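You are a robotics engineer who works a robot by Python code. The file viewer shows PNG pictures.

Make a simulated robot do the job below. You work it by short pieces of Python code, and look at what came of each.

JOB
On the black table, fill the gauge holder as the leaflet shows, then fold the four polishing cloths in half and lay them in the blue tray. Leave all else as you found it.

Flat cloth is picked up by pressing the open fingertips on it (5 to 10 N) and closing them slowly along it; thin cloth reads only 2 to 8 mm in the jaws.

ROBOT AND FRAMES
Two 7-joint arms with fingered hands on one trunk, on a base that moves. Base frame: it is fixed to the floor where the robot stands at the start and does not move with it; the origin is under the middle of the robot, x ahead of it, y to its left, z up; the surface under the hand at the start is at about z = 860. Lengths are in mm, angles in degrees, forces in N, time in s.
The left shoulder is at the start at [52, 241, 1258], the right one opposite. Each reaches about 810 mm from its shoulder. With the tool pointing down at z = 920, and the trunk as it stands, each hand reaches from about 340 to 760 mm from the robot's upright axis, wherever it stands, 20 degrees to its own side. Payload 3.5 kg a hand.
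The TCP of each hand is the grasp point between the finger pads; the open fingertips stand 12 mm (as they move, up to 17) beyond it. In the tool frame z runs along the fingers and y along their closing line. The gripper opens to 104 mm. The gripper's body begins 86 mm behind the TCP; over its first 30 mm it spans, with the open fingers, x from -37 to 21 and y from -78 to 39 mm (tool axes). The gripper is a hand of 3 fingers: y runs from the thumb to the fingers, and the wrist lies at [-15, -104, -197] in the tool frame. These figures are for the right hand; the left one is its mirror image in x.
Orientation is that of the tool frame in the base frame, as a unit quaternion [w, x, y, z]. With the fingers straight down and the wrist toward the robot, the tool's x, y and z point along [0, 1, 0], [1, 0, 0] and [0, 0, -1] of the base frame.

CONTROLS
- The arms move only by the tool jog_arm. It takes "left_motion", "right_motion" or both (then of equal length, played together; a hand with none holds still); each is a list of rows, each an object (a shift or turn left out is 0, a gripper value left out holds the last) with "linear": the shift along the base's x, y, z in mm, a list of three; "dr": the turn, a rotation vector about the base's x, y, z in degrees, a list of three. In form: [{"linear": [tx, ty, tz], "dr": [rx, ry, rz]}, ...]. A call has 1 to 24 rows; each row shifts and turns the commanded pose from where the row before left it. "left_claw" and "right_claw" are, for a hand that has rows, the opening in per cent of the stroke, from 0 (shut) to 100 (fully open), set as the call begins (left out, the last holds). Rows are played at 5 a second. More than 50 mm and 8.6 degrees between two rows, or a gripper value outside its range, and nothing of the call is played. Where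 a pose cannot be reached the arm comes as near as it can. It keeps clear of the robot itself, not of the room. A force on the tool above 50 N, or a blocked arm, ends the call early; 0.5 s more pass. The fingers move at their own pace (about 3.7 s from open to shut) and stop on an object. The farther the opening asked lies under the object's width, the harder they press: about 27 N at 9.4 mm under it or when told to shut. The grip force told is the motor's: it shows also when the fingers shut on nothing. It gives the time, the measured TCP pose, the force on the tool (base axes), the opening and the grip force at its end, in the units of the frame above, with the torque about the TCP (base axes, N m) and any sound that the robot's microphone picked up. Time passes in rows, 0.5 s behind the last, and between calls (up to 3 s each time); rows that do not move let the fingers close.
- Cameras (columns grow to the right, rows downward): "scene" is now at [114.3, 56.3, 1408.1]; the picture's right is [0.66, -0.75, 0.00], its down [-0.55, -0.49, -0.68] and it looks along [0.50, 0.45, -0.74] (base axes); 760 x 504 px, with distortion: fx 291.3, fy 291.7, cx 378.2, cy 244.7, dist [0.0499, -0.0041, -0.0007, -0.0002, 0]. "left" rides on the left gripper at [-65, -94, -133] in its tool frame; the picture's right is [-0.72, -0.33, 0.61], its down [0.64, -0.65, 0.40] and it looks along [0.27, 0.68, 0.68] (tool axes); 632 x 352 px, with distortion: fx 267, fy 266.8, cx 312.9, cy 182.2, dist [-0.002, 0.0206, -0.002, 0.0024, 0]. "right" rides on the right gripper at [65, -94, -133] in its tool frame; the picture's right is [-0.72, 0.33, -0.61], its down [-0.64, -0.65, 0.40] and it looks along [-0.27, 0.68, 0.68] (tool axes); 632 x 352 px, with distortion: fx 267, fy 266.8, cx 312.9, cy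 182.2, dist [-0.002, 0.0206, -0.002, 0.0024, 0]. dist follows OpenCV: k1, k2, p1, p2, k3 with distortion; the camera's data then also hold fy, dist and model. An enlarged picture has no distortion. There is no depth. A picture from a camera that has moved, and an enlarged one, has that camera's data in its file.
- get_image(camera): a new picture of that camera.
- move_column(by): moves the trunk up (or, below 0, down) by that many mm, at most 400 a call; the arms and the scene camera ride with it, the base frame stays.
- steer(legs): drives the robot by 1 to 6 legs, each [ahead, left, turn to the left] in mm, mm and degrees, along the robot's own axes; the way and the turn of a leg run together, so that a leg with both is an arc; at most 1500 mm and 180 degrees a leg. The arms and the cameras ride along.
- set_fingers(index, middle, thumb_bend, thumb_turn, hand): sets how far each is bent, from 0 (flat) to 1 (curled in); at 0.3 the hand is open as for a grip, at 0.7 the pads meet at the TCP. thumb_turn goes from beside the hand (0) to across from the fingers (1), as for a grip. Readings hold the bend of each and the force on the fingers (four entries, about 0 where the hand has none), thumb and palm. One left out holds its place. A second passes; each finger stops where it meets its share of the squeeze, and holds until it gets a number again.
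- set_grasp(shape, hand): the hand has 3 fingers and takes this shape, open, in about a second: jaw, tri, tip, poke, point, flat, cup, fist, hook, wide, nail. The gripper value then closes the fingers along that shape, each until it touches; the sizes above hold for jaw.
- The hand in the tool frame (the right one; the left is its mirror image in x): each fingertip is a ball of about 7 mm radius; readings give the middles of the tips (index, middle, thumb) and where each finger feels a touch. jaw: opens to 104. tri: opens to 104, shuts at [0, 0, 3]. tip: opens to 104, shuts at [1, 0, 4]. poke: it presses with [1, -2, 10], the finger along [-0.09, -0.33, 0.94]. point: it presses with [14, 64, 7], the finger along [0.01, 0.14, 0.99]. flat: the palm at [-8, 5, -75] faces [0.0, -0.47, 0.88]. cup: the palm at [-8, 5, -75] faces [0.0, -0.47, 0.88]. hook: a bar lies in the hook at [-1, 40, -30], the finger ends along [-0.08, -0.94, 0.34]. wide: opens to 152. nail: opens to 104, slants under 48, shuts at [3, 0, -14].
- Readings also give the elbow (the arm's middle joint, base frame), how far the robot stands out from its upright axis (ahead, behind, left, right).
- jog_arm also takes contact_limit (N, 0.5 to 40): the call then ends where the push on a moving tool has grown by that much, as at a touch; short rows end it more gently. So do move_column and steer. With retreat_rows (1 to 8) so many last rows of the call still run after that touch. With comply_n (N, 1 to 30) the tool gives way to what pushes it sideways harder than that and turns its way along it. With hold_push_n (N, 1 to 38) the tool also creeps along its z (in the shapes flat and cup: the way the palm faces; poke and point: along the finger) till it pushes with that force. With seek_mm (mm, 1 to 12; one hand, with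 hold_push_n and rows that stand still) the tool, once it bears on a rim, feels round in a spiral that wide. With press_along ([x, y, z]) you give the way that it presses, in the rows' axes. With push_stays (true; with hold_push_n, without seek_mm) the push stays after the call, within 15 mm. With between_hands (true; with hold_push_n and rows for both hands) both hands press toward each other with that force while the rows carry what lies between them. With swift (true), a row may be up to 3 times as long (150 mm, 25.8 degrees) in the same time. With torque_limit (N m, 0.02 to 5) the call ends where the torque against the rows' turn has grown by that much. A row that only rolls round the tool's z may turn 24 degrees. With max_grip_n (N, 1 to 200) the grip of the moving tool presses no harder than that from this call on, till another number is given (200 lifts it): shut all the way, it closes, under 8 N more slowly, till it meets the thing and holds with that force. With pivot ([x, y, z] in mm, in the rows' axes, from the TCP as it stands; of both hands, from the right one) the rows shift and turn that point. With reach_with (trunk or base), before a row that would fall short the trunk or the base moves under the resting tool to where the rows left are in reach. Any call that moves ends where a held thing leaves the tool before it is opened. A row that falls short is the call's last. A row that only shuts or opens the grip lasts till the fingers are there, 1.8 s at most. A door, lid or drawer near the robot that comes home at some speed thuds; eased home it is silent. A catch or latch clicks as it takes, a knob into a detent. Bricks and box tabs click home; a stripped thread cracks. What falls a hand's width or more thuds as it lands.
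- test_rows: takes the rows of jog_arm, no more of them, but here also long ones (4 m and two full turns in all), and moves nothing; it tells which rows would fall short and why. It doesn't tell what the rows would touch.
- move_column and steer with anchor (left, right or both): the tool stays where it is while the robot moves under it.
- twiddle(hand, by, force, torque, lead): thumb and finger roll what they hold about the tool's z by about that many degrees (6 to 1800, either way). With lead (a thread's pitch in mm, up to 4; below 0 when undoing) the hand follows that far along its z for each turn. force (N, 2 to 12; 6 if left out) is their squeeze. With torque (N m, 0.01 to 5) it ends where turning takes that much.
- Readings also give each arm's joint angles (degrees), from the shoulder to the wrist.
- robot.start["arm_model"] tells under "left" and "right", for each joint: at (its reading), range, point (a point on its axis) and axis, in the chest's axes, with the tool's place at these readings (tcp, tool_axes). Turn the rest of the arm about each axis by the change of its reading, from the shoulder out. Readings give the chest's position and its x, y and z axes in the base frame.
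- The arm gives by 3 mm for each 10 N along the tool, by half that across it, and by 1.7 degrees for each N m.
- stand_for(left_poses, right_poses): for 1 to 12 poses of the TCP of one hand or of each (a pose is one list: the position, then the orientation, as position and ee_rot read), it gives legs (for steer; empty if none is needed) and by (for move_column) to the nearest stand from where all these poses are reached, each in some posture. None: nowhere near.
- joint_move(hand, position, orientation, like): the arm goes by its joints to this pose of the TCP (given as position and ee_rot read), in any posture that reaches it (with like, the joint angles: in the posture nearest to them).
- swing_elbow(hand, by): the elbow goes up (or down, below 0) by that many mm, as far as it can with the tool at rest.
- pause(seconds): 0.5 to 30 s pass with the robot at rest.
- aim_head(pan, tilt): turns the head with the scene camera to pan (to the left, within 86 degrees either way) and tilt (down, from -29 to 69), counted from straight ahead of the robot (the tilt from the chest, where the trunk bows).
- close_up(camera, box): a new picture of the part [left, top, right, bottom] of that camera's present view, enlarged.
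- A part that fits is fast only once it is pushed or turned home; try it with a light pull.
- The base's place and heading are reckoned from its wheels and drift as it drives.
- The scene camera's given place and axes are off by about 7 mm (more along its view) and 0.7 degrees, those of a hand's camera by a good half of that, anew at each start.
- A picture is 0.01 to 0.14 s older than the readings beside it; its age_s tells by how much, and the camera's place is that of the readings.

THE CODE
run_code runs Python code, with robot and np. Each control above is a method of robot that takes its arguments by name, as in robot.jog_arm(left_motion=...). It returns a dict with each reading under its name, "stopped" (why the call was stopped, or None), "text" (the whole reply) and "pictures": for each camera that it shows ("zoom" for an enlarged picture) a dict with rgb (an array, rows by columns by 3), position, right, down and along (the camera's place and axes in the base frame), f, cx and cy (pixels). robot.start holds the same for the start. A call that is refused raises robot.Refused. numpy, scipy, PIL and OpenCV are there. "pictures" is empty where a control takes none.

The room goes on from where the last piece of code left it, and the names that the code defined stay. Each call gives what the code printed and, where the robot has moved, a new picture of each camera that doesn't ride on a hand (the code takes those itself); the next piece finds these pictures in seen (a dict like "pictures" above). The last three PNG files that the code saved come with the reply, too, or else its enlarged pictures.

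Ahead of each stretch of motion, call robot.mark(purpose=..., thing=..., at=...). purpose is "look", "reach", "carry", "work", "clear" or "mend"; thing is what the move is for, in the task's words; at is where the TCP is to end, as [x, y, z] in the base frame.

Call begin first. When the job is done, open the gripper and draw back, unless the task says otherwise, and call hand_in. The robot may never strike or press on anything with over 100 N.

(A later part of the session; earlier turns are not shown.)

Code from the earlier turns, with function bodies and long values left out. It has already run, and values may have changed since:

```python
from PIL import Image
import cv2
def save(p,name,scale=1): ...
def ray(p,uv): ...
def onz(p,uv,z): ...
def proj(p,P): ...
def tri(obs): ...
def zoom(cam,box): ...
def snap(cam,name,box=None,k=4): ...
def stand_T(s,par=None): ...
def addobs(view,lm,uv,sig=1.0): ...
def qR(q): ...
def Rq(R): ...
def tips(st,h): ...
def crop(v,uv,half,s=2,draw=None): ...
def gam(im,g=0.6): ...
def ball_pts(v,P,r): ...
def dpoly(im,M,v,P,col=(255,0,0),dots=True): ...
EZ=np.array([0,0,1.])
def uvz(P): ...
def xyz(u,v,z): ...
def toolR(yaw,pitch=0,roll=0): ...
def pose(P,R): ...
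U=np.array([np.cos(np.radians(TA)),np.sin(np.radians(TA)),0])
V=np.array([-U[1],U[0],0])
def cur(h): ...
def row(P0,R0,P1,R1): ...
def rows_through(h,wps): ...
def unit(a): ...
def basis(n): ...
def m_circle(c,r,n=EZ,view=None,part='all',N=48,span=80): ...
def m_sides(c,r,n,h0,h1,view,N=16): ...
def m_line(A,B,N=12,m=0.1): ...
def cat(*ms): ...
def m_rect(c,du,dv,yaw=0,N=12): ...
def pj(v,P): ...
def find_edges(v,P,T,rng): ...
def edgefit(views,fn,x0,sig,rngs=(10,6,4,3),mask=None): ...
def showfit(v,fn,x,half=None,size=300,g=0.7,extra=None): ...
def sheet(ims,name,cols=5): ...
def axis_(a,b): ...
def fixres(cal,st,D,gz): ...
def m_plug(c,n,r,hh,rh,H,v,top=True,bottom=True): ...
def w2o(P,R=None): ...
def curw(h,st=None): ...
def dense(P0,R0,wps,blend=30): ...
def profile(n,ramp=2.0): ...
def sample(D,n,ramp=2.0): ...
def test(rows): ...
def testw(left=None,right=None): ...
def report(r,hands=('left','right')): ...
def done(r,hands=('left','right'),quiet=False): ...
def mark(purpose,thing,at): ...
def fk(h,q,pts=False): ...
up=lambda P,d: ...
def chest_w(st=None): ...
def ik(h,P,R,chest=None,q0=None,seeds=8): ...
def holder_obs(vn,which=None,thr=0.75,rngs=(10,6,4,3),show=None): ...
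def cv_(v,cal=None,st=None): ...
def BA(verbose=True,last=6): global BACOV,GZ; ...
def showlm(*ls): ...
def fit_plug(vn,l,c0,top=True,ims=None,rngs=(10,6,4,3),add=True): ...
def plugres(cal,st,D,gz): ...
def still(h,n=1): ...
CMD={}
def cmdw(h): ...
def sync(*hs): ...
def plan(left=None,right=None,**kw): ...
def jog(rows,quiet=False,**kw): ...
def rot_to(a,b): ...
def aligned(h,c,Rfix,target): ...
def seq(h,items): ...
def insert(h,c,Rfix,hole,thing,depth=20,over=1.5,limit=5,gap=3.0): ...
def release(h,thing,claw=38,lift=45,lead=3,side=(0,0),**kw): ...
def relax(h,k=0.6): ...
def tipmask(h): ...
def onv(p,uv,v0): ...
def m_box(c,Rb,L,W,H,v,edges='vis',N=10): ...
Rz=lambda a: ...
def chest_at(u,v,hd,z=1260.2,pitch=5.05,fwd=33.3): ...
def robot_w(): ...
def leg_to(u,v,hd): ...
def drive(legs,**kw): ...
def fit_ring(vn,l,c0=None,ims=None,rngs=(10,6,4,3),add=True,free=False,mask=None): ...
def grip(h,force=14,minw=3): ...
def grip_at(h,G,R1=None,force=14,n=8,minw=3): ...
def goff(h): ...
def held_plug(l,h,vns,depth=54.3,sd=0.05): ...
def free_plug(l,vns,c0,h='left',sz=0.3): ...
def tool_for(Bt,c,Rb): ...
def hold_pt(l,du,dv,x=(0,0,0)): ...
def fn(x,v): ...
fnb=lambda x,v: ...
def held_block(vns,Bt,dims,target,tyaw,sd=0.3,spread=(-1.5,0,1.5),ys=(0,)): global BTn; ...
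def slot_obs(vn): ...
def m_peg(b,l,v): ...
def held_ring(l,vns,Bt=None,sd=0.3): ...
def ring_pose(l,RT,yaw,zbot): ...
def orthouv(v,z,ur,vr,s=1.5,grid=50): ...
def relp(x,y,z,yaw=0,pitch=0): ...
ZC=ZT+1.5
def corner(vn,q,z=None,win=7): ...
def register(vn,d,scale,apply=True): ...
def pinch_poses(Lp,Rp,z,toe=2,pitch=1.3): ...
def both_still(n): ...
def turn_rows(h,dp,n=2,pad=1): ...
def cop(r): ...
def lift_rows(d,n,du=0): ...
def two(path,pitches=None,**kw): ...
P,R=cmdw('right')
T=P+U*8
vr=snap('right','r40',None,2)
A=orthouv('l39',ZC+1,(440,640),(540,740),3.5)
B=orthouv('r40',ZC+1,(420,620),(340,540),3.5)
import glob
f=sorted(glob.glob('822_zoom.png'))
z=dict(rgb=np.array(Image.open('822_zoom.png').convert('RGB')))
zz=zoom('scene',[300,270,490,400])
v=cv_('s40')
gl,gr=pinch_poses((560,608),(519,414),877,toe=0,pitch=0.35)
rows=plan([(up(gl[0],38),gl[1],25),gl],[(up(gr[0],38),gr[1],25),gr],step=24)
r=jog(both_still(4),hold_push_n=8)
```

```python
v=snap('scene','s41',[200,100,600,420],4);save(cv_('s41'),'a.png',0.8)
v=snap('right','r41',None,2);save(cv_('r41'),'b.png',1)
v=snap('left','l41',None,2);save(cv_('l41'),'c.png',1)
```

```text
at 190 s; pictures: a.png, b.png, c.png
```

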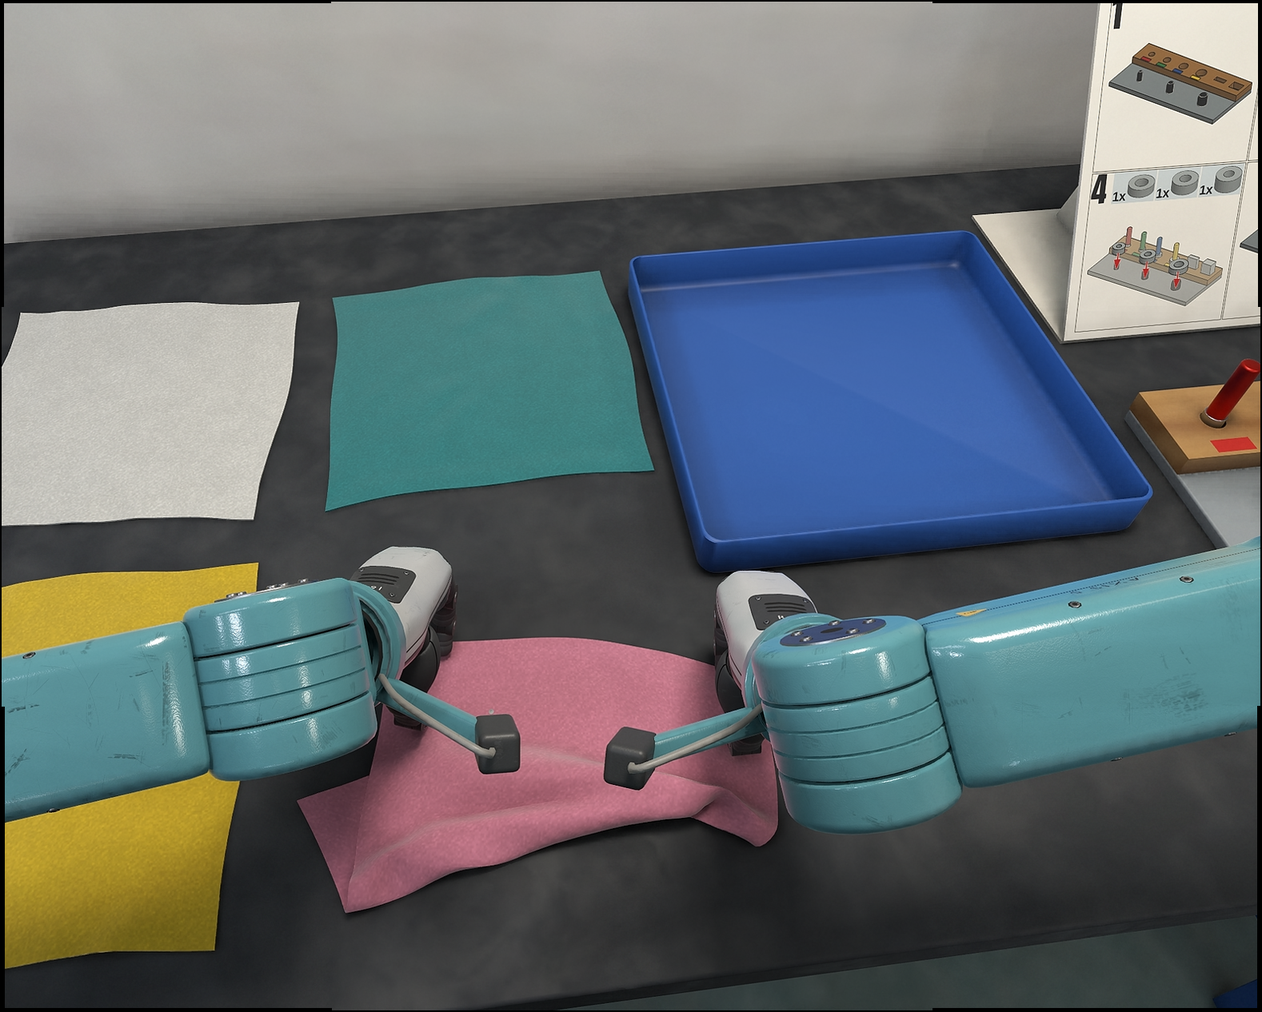

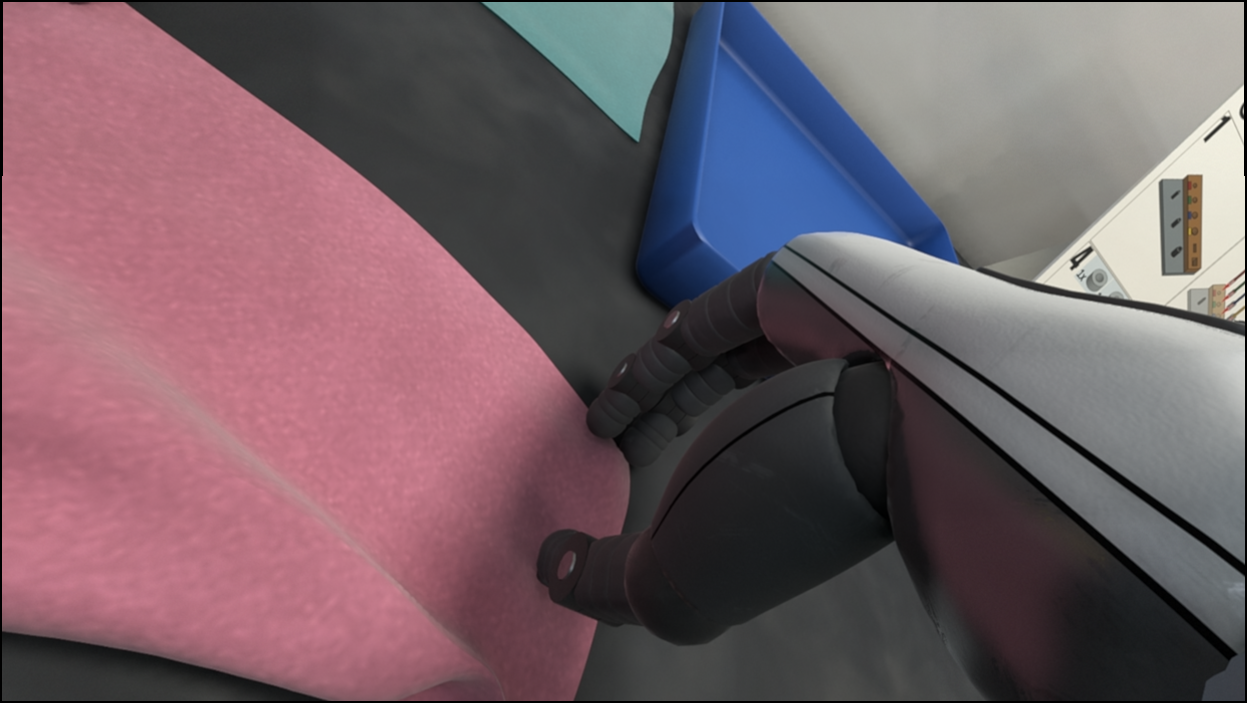

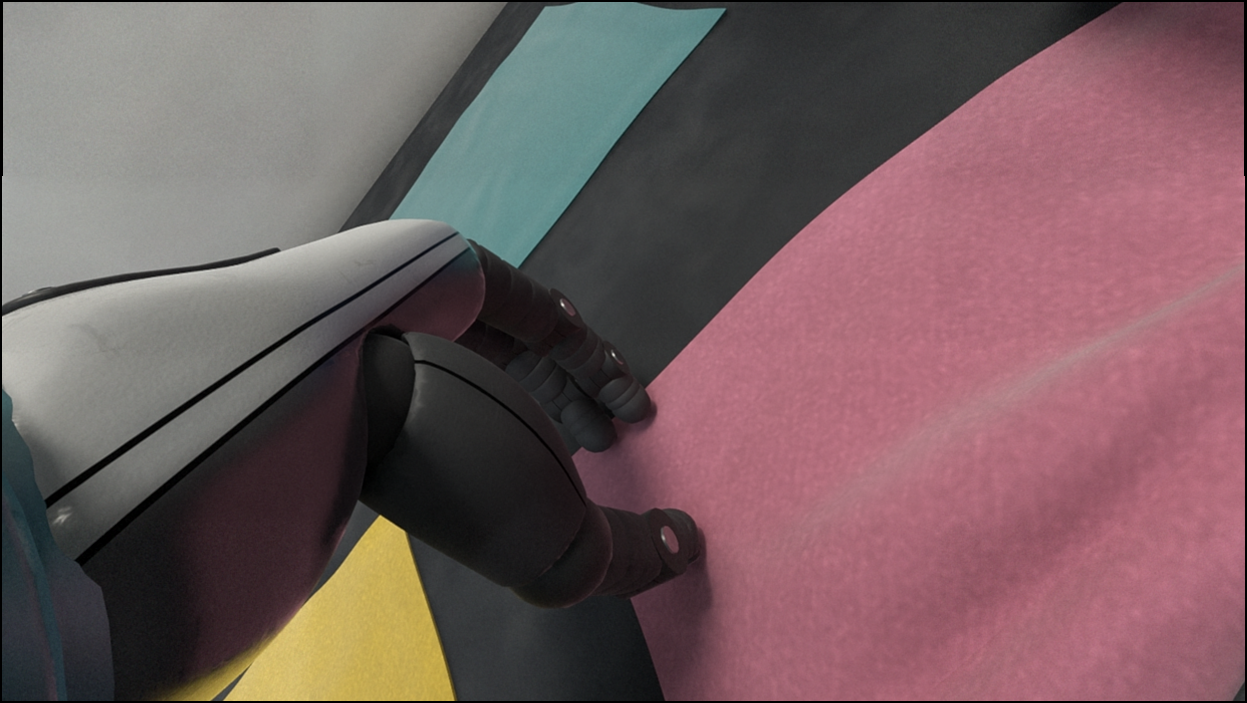

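```python
mark('reach','pink polishing cloth',curw('left')[0])
r=jog(both_still(7),left_claw=0,right_claw=0,hold_push_n=8,max_grip_n=20)
cop(r)
v=snap('right','r42',[200,100,480,330],4);v=snap('left','l42',[150,100,430,330],4)
save(cv_('r42'),'b.png',1);save(cv_('l42'),'c.png',1)
```

```text
t 193.3 stopped: None
  left P [249.3 785.7 871.4] uvz [561.2 603.7 871.4] yaw/pitch/roll [13.3  0.8 -0.4] F [2.4, -2.4, 7.2] w 1.6 grip 19.7 ff [0.0, 0.0, 0.0, 0.0, 0.0, 0.1]
     q [57.6, 27.7, -86.3, 111.5, 17.9, -77.1, 75.3] elbow [-26.1, 1005.0, 1088.0]
  right P [293.4 597.  872.2] uvz [520.4 414.4 872.2] yaw/pitch/roll [13.3  0.7  0.1] F [1.5, -1.6, 7.1] w 1.4 grip 19.9 ff [0.1, 0.0, 0.1, 0.0, 0.1, 0.1]
     q [65.2, 39.6, -100.3, 125.7, 17.4, -90.9, 106.3] elbow [294.0, 309.0, 1128.0]
  extra {'left_mean force': [1.51, 0.39, 7.65], 'right_mean force': [1.6, -0.62, 9.08], "left joints allow a turn about the tool's z of": [60.0, -110.0], "right joints allow a turn about the tool's z of": [70.0, -80.0]}
   sync left [-0.8  2.   0.9]
   sync right [-1.3  0.8  0. ]
left F tool [-2.9  1.9 -7.2] T tool [0.03, 0.03, -0.01] centre of push x,y [ 4. -5.]
right F tool [-1.9  1.2 -7.1] T tool [-0.08, -0.02, 0.04] centre of push x,y [-3. 11.]
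at 193 s; pictures: scene, b.png, c.png
```

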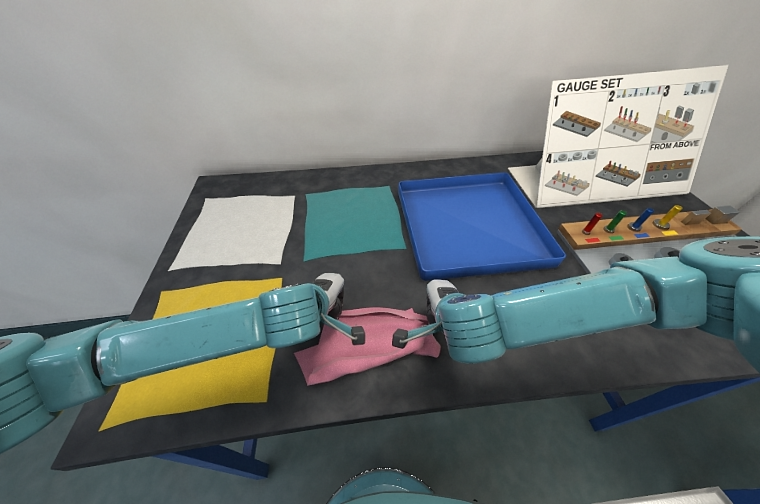

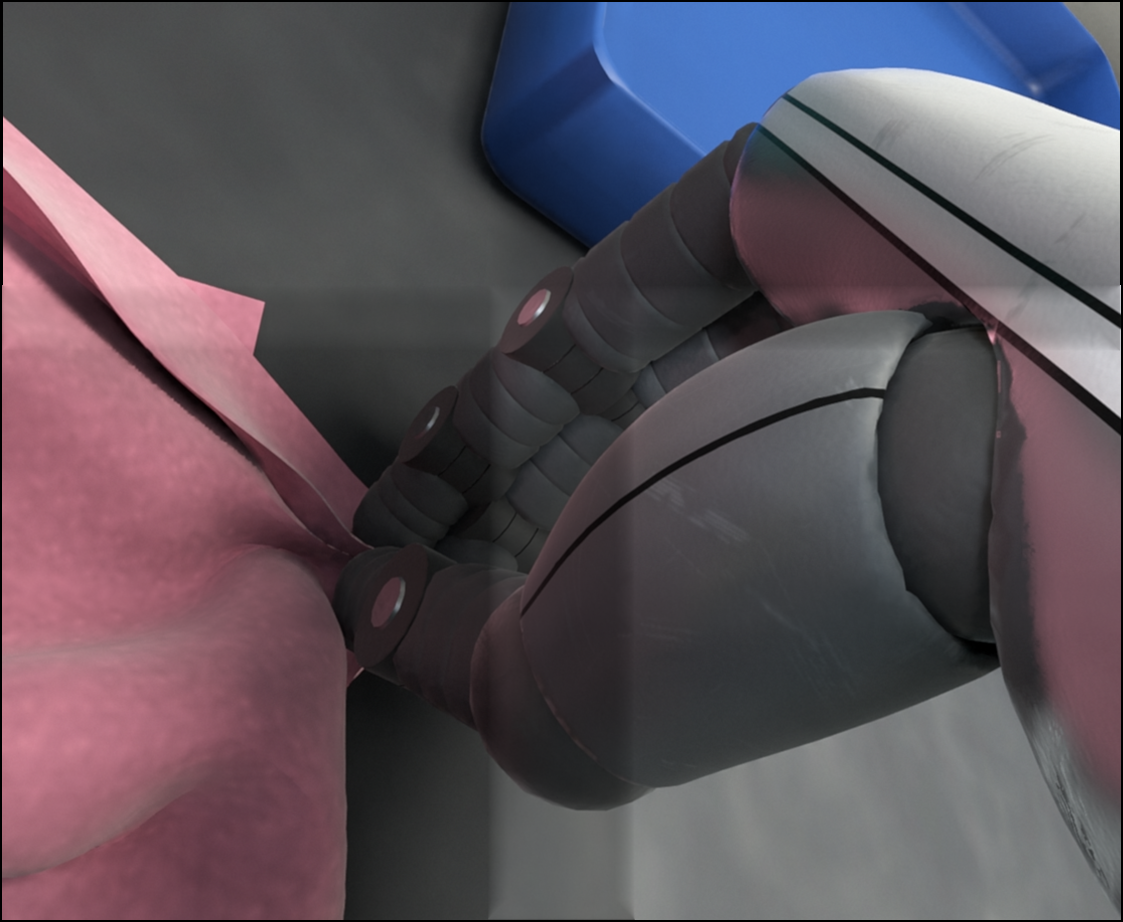

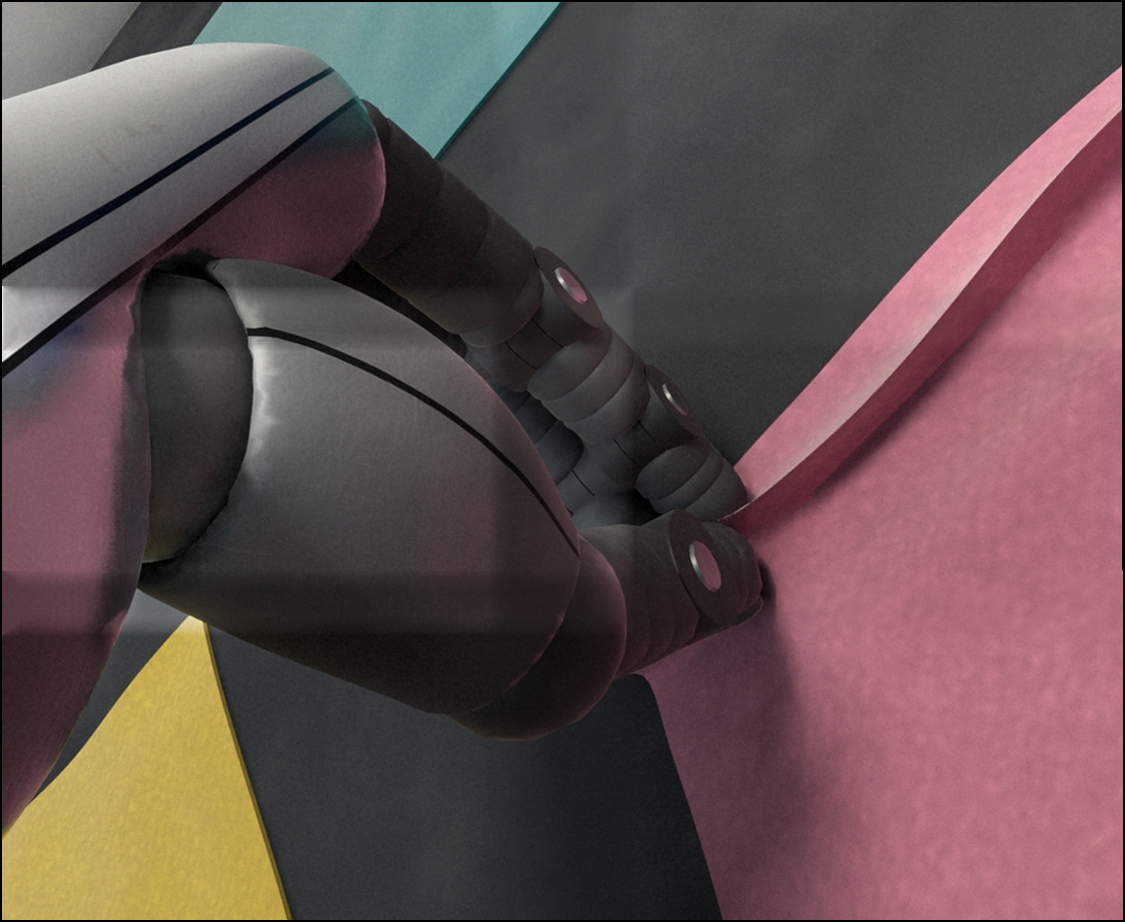

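```python
rows=two([(-8,0,925)],step=14,ramp=1.5)
print(len(rows['left_motion']),test(rows))
mark('carry','pink polishing cloth',up(curw('left')[0],53))
r=jog(rows)
v=snap('scene','s43',[260,230,500,410],5);save(cv_('s43'),'a.png',1)
v=snap('right','r43',None,2);save(cv_('r43'),'b.png',1)
v=snap('left','l43',None,2);save(cv_('l43'),'c.png',1)
```

```text
6 every row is in reach
t 195.0 stopped: None
  left P [240.3 784.1 921. ] uvz [552.4 606.2 921. ] yaw/pitch/roll [13.4  0.5 -0.2] F [-0.3, -0.5, -0.2] w 0.0 grip 19.6 ff [0.1, 0.0, 0.1, 0.0, 0.0, 0.0]
     q [60.8, 28.5, -82.5, 119.0, 23.3, -85.3, 74.3] elbow [-20.0, 1013.0, 1104.0]
  right P [285.4 593.4 921.6] uvz [511.6 414.5 921.6] yaw/pitch/roll [13.3  0.3 -0. ] F [-0.2, 0.0, -0.1] w 1.3 grip 20.0 ff [0.1, 0.0, 0.1, 0.1, 0.0, 0.1]
     q [68.4, 41.0, -95.6, 133.5, 23.6, -97.9, 104.7] elbow [301.0, 305.0, 1145.0]
  extra {"left joints allow a turn about the tool's z of": [230.0, -40.0], "right joints allow a turn about the tool's z of": [60.0, -80.0]}
   sync left [ 1.7 -1.9  4. ]
at 195 s; pictures: scene, a.png, b.png, c.png
```

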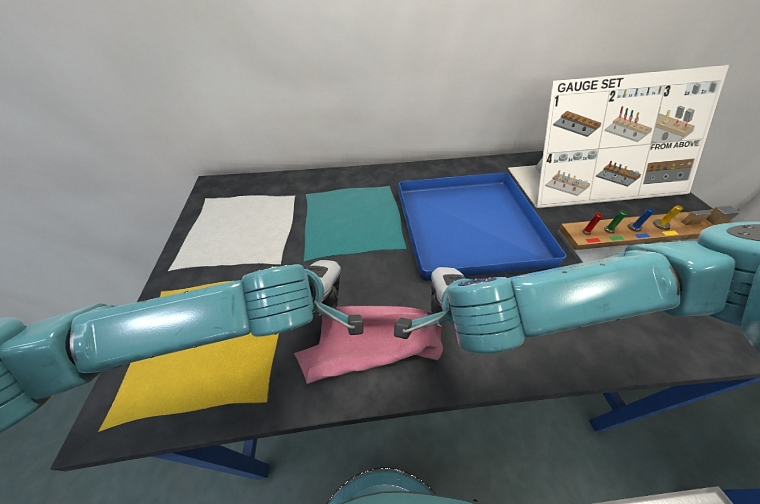

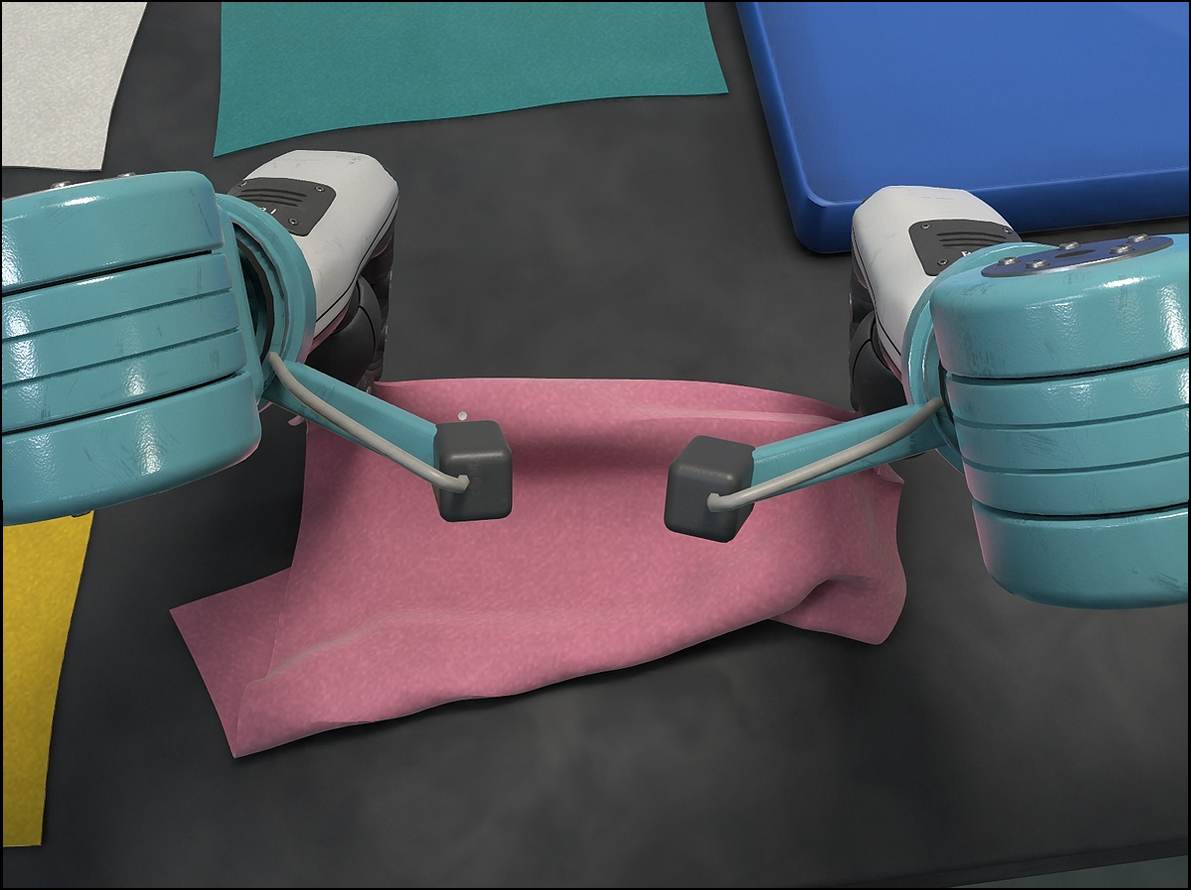

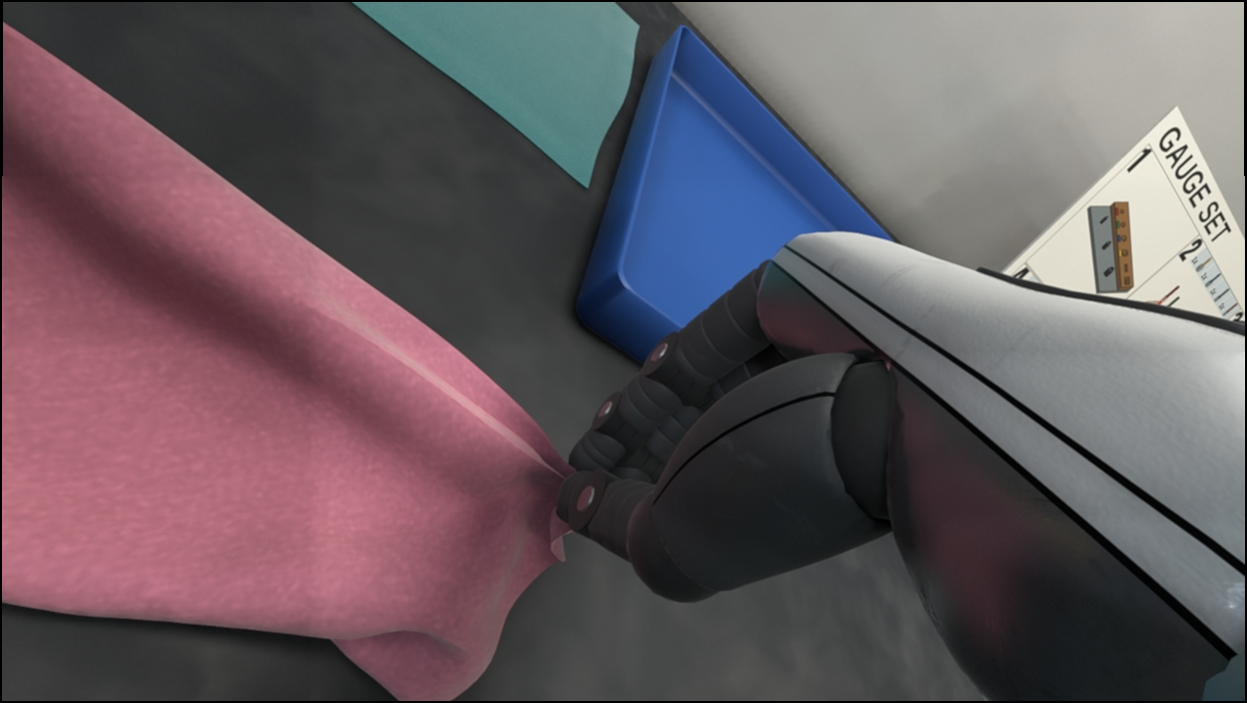

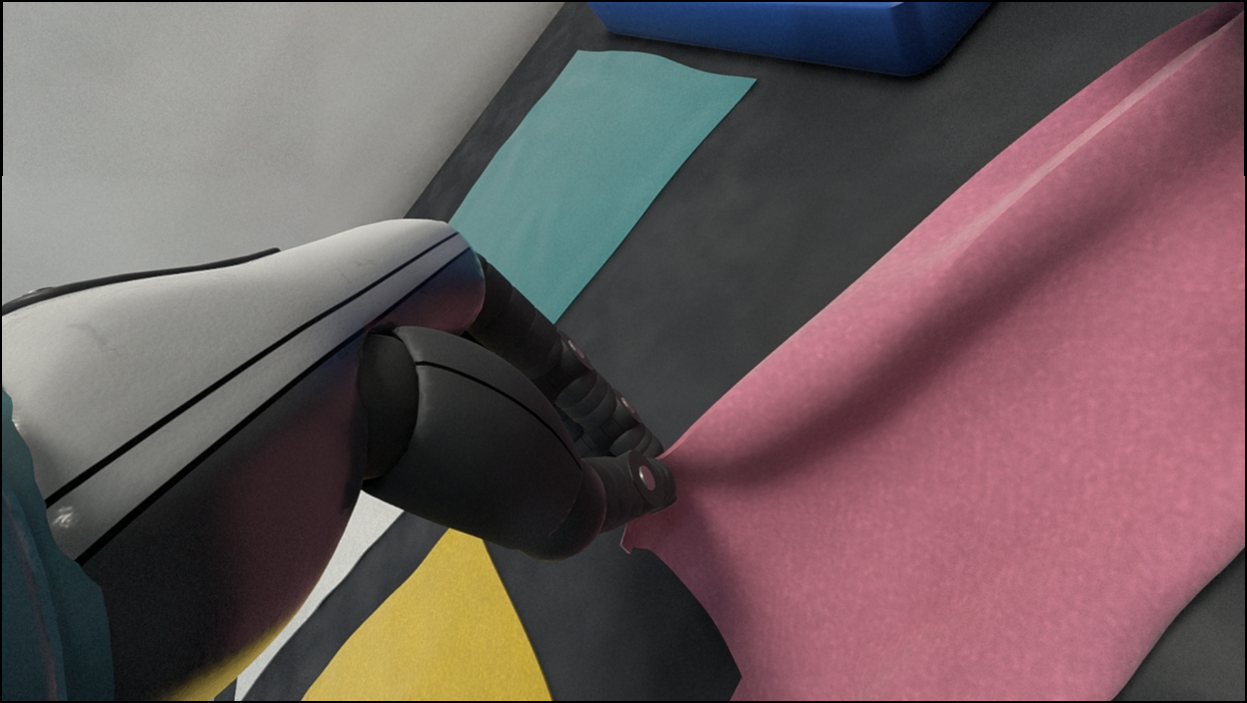

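```python
for x in (520,560,600):
  for pitch in (0,10,20):
    L=relp(x,98,1165,0,pitch);Rr=relp(x,-98,1165,0,pitch)
    rows=plan([(up(cmdw('left')[0],90),cmdw('left')[1],60),L],[(up(cmdw('right')[0],90),cmdw('right')[1],60),Rr],step=30)
    print(x,pitch,len(rows['left_motion']),test(rows)[:300])
```

```text
520 0 12 every row is in reach
520 10 12 every row is in reach
520 20 12 every row is in reach
560 0 13 every row is in reach
560 10 13 every row is in reach
560 20 13 every row is in reach
600 0 14 every row is in reach
600 10 14 every row is in reach
600 20 14 every row is in reach
at 195 s; pictures: scene
```

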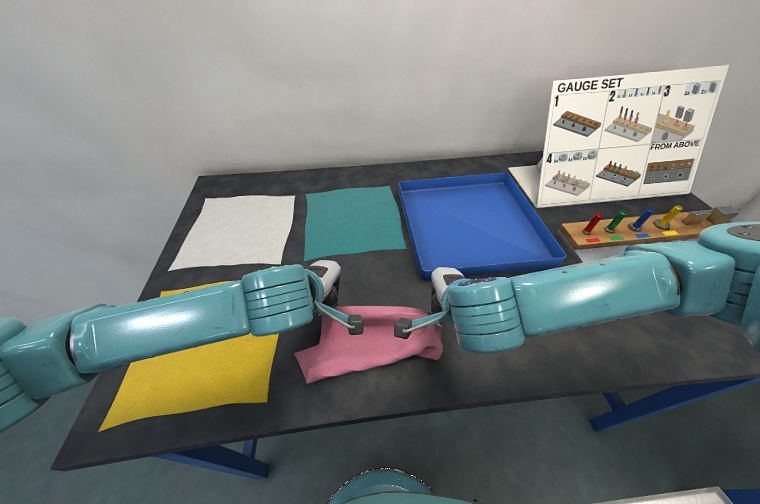

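```python
L=relp(575,98,1165,0,4);Rr=relp(575,-98,1165,0,4)
PL,RL=cmdw('left');PR,RR=cmdw('right')
rows=plan([(up(PL,150)-U*10,RL,90),L],[(up(PR,150)-U*10,RR,90),Rr],step=24)
print(len(rows['left_motion']),test(rows))
# spacing along the way
pl,pr=CMD['left'][0].copy(),CMD['right'][0].copy();sp=[]
for a,b in zip(rows['left_motion'],rows['right_motion']):
    pl=pl+a['linear'];pr=pr+b['linear'];sp.append((round(np.linalg.norm(pl-pr)),round(pl[2]-pr[2])))
print(sp)
```

```text
18 every row is in reach
[(196, -5), (196, -6), (196, -8), (196, -10), (196, -12), (196, -12), (195, -12), (194, -12), (193, -11), (193, -9), (192, -7), (192, -5), (193, -4), (194, -3), (194, -2), (195, -1), (196, 0), (196, 0)]
at 195 s; pictures: scene
```

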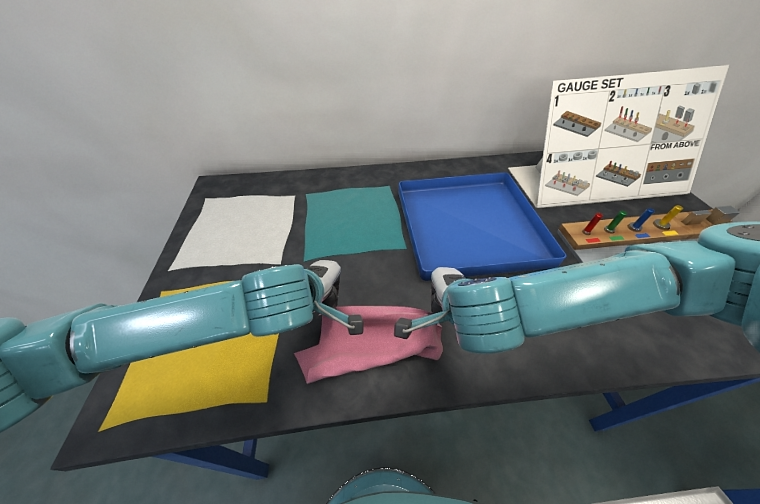

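```python
mark('carry','pink polishing cloth',L[0])
r=jog(rows)
v=snap('scene','s44',[250,130,520,380],4);save(cv_('s44'),'a.png',1)
v=snap('right','r44',None,2);save(cv_('r44'),'b.png',1)
v=snap('left','l44',None,2);save(cv_('l44'),'c.png',1)
```

```text
t 199.3 stopped: None
  left P [ 352.4  898.4 1165.3] uvz [ 702.6  661.6 1165.3] yaw/pitch/roll [25.6  3.8 -0. ] F [0.0, -0.5, -0.2] w 0.0 grip 19.4 ff [0.0, 0.0, 0.0, 0.0, 0.0, 0.0]
     q [88.2, 23.7, -62.0, 94.7, 47.6, -96.2, 57.4] elbow [37.0, 1017.0, 1237.0]
  right P [ 436.6  722.3 1160.9] uvz [ 703.4  466.4 1160.9] yaw/pitch/roll [25.8  3.7 -0.1] F [-0.8, -0.4, -0.2] w 1.1 grip 20.1 ff [0.0, 0.0, 0.1, 0.0, 0.0, 0.1]
     q [101.7, 27.3, -81.5, 94.7, 59.4, -84.8, 66.4] elbow [327.0, 388.0, 1295.0]
  extra {"left joints allow a turn about the tool's z of": [110.0, -100.0], "right joints allow a turn about the tool's z of": [100.0, -110.0]}
   sync right [ 1.  -0.3  4.1]
at 200 s; pictures: scene, a.png, b.png, c.png
```

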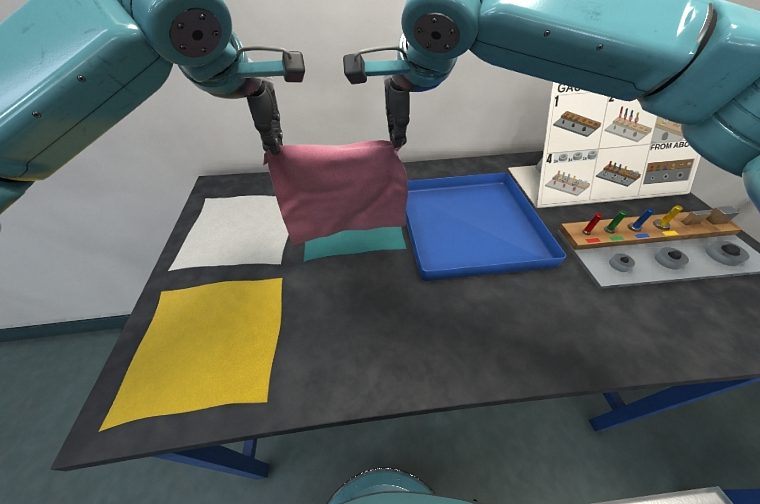

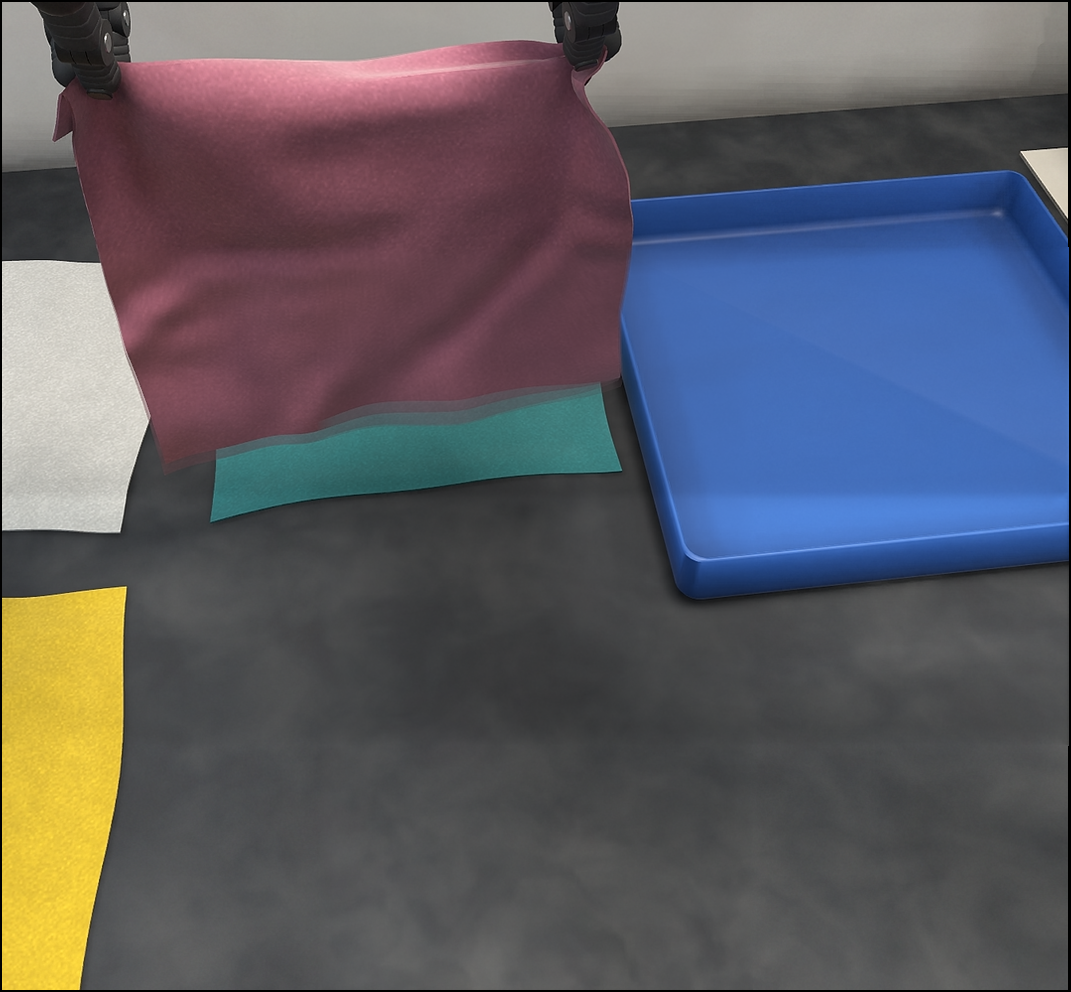

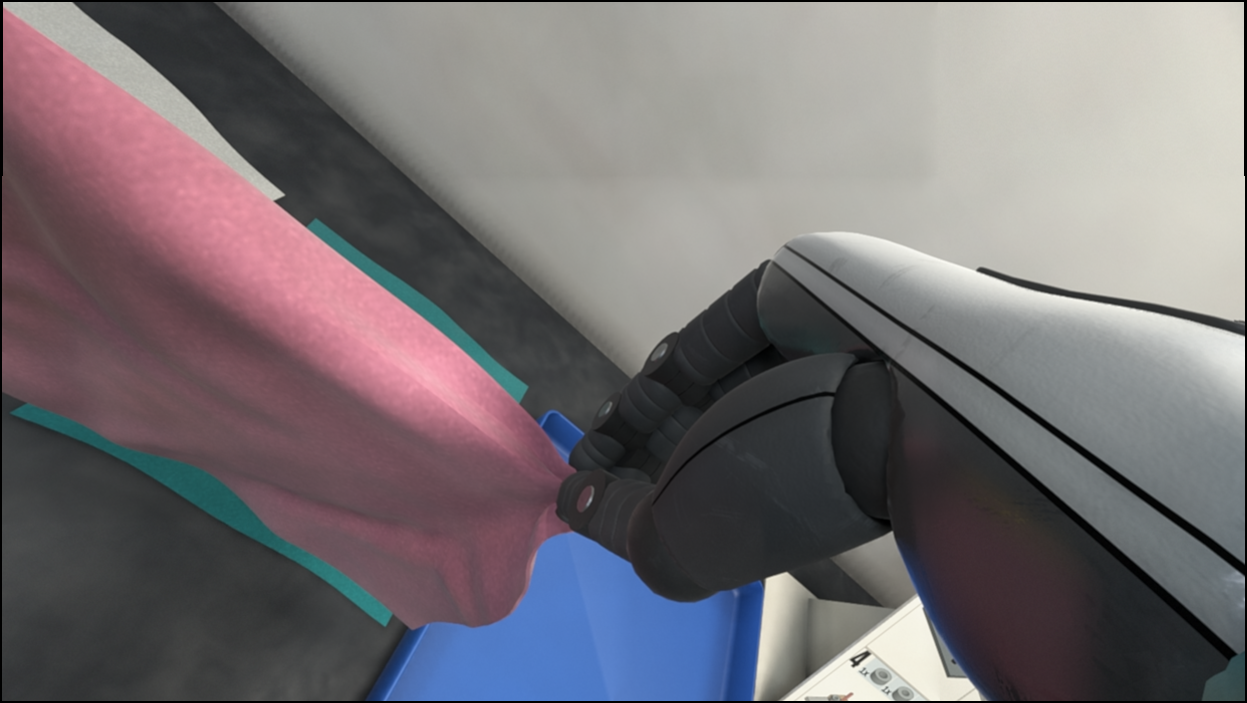

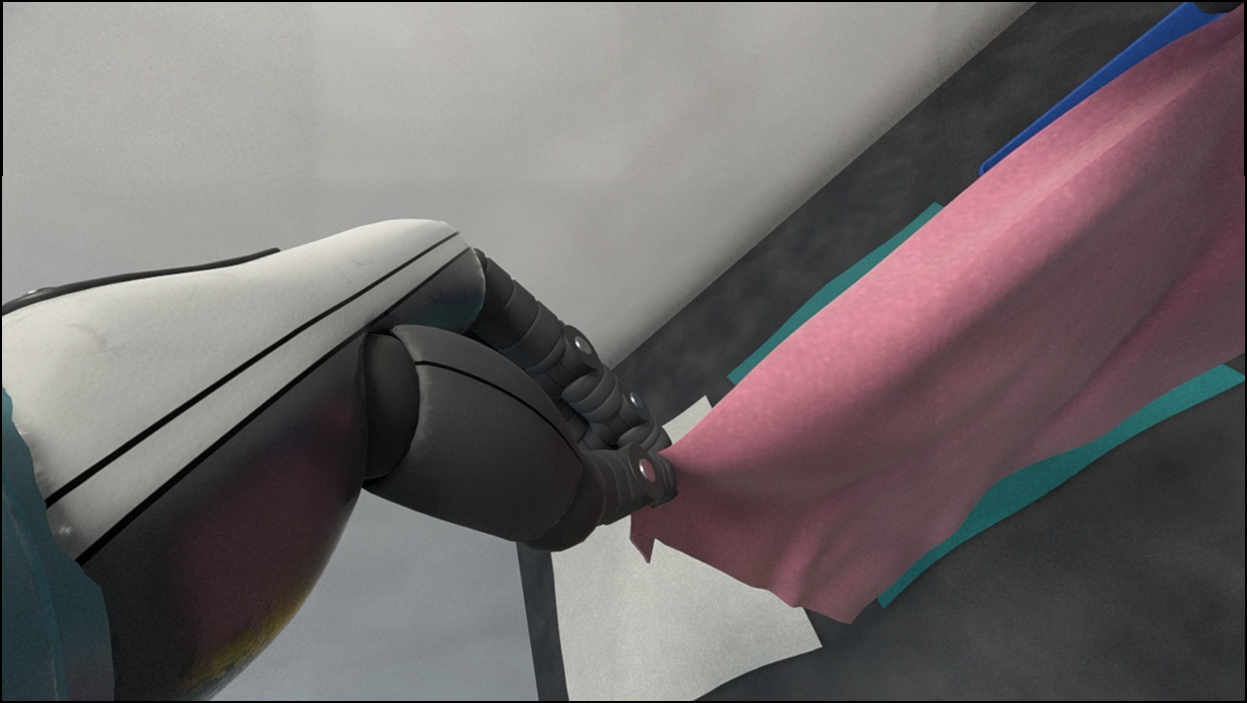

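```python
v=snap('scene','s45',[250,130,440,256],4);save(cv_('s45'),'a.png',1.5)
v=snap('right','r45',None,2);save(cv_('r45'),'b.png',1)
v=snap('left','l45',None,2);save(cv_('l45'),'c.png',1)
```

```text
at 200 s; pictures: a.png, b.png, c.png
```

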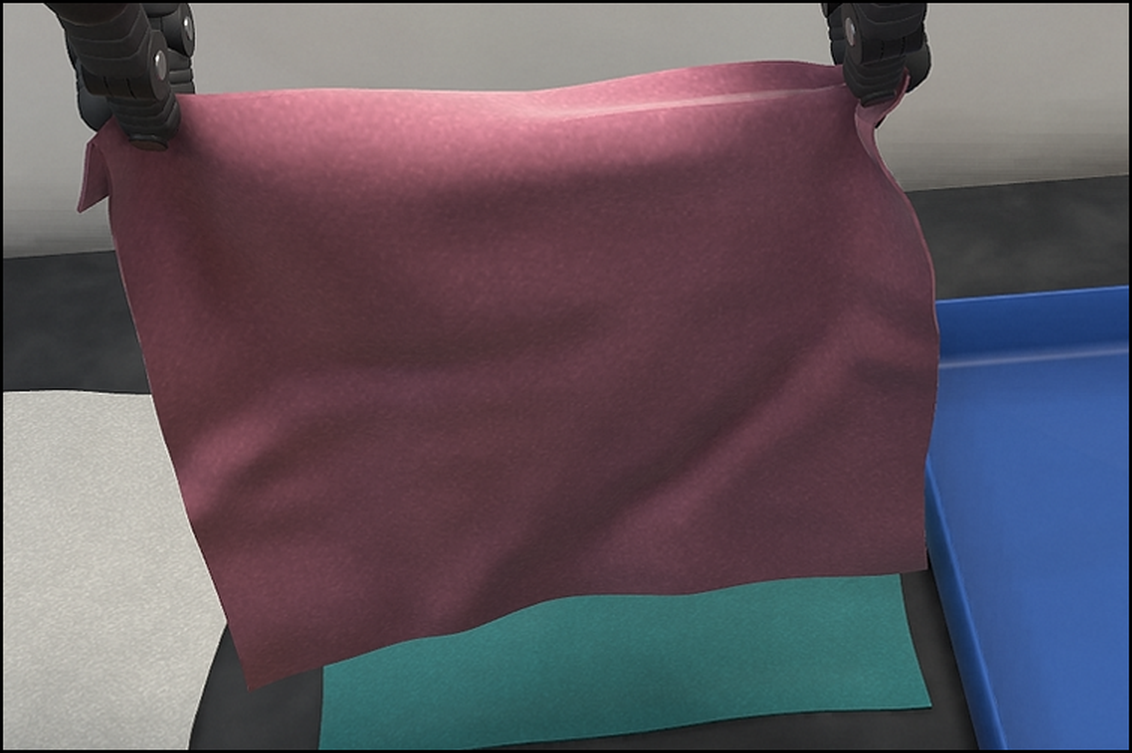

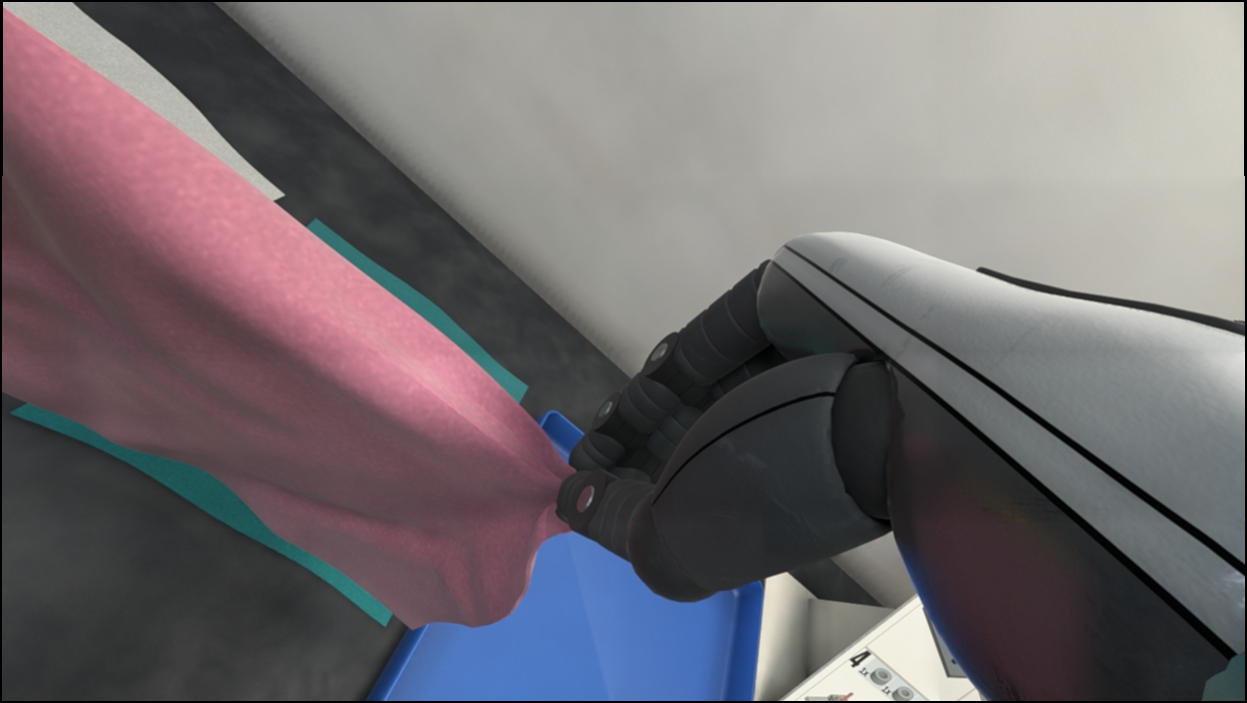

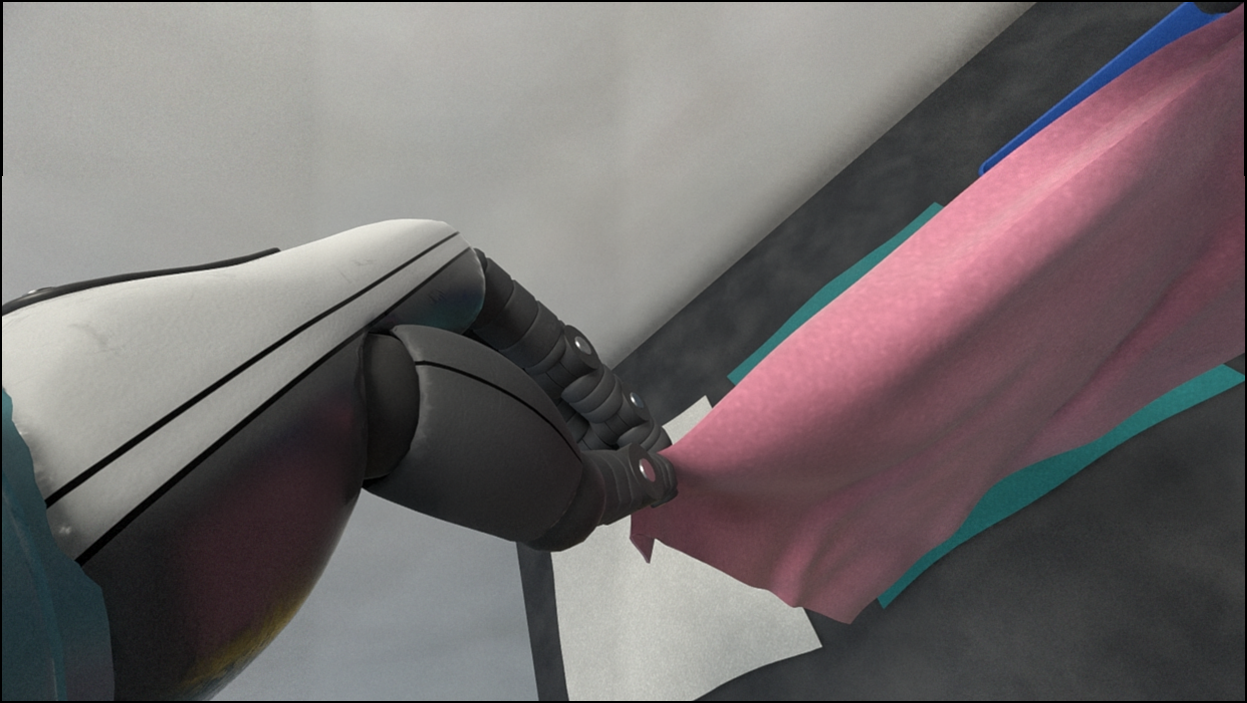

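```python
S,Lc,Rc=cv_('s45'),cv_('l45'),cv_('r45')
def T(*obs):
    X,e=tri([(v,np.array(q,float)) for v,q in obs]);return uvz(X).round(1),e
print('BL',T((S,np.array([248,690])/1.5),(Lc,[850,623])))
print('BR',T((S,np.array([926,568])/1.5),(Rc,[412,629])))
print('TL',T((S,np.array([79,211])/1.5),(Lc,[648,562])))
print(uvz(curw('left')[0]),uvz(curw('right')[0]))
```

```text
BL (array([694.8, 684.7, 938.2]), [0.4, 0.4])
BR (array([697.4, 440.3, 965.2]), [1.5, 1.5])
TL (array([ 686. ,  683.2, 1140.9]), [0.1, 0.1])
[ 702.6  661.6 1165.3] [ 703.4  466.4 1160.9]
at 200 s; pictures: none, as the robot has not moved
```

```python
def pinkmask(im):
    im=im.astype(int);return (im[...,0]-im[...,1]>22)
def hull(views,maskf,v,ur,zr,s=4):
    us=np.arange(ur[0],ur[1],1/s);zs=np.arange(zr[1],zr[0],-1/s);Z,A=np.meshgrid(zs,us,indexing='ij')
    Pw=A[...,None]*U+v*V+Z[...,None]*EZ
    out=np.zeros(Z.shape+(3,),np.uint8)
    for k,w in enumerate(views):
        q=pj(w,Pw).astype(np.float32);m=cv2.remap(maskf(w['rgb']).astype(np.uint8)*255,q[...,0],q[...,1],cv2.INTER_NEAREST,borderMode=cv2.BORDER_CONSTANT,borderValue=120)
        out[...,k]=m
    for x in np.arange(np.ceil(ur[0]/10)*10,ur[1],10): out[:,int((x-ur[0])*s)]=90
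    for z in np.arange(np.ceil(zr[0]/10)*10+10,zr[1],10): out[int((zr[1]-z)*s)]=90
    cv2.putText(out,'v=%d'%v,(3,15),0,0.5,(255,128,0),1)
    return out
sheet([hull([S,Lc,Rc],pinkmask,v,(660,770),(1100,1190),3) for v in (640,610,580,550,520,500,485,470)],'a.png',4)
print(uvz(S['position']),uvz(Lc['position']),uvz(Rc['position']))
```

```text
[ 266.2  552.3 1404.6] [ 601.2  598.  1289.1] [ 608.5  529.4 1284. ]
at 200 s; pictures: a.png
```

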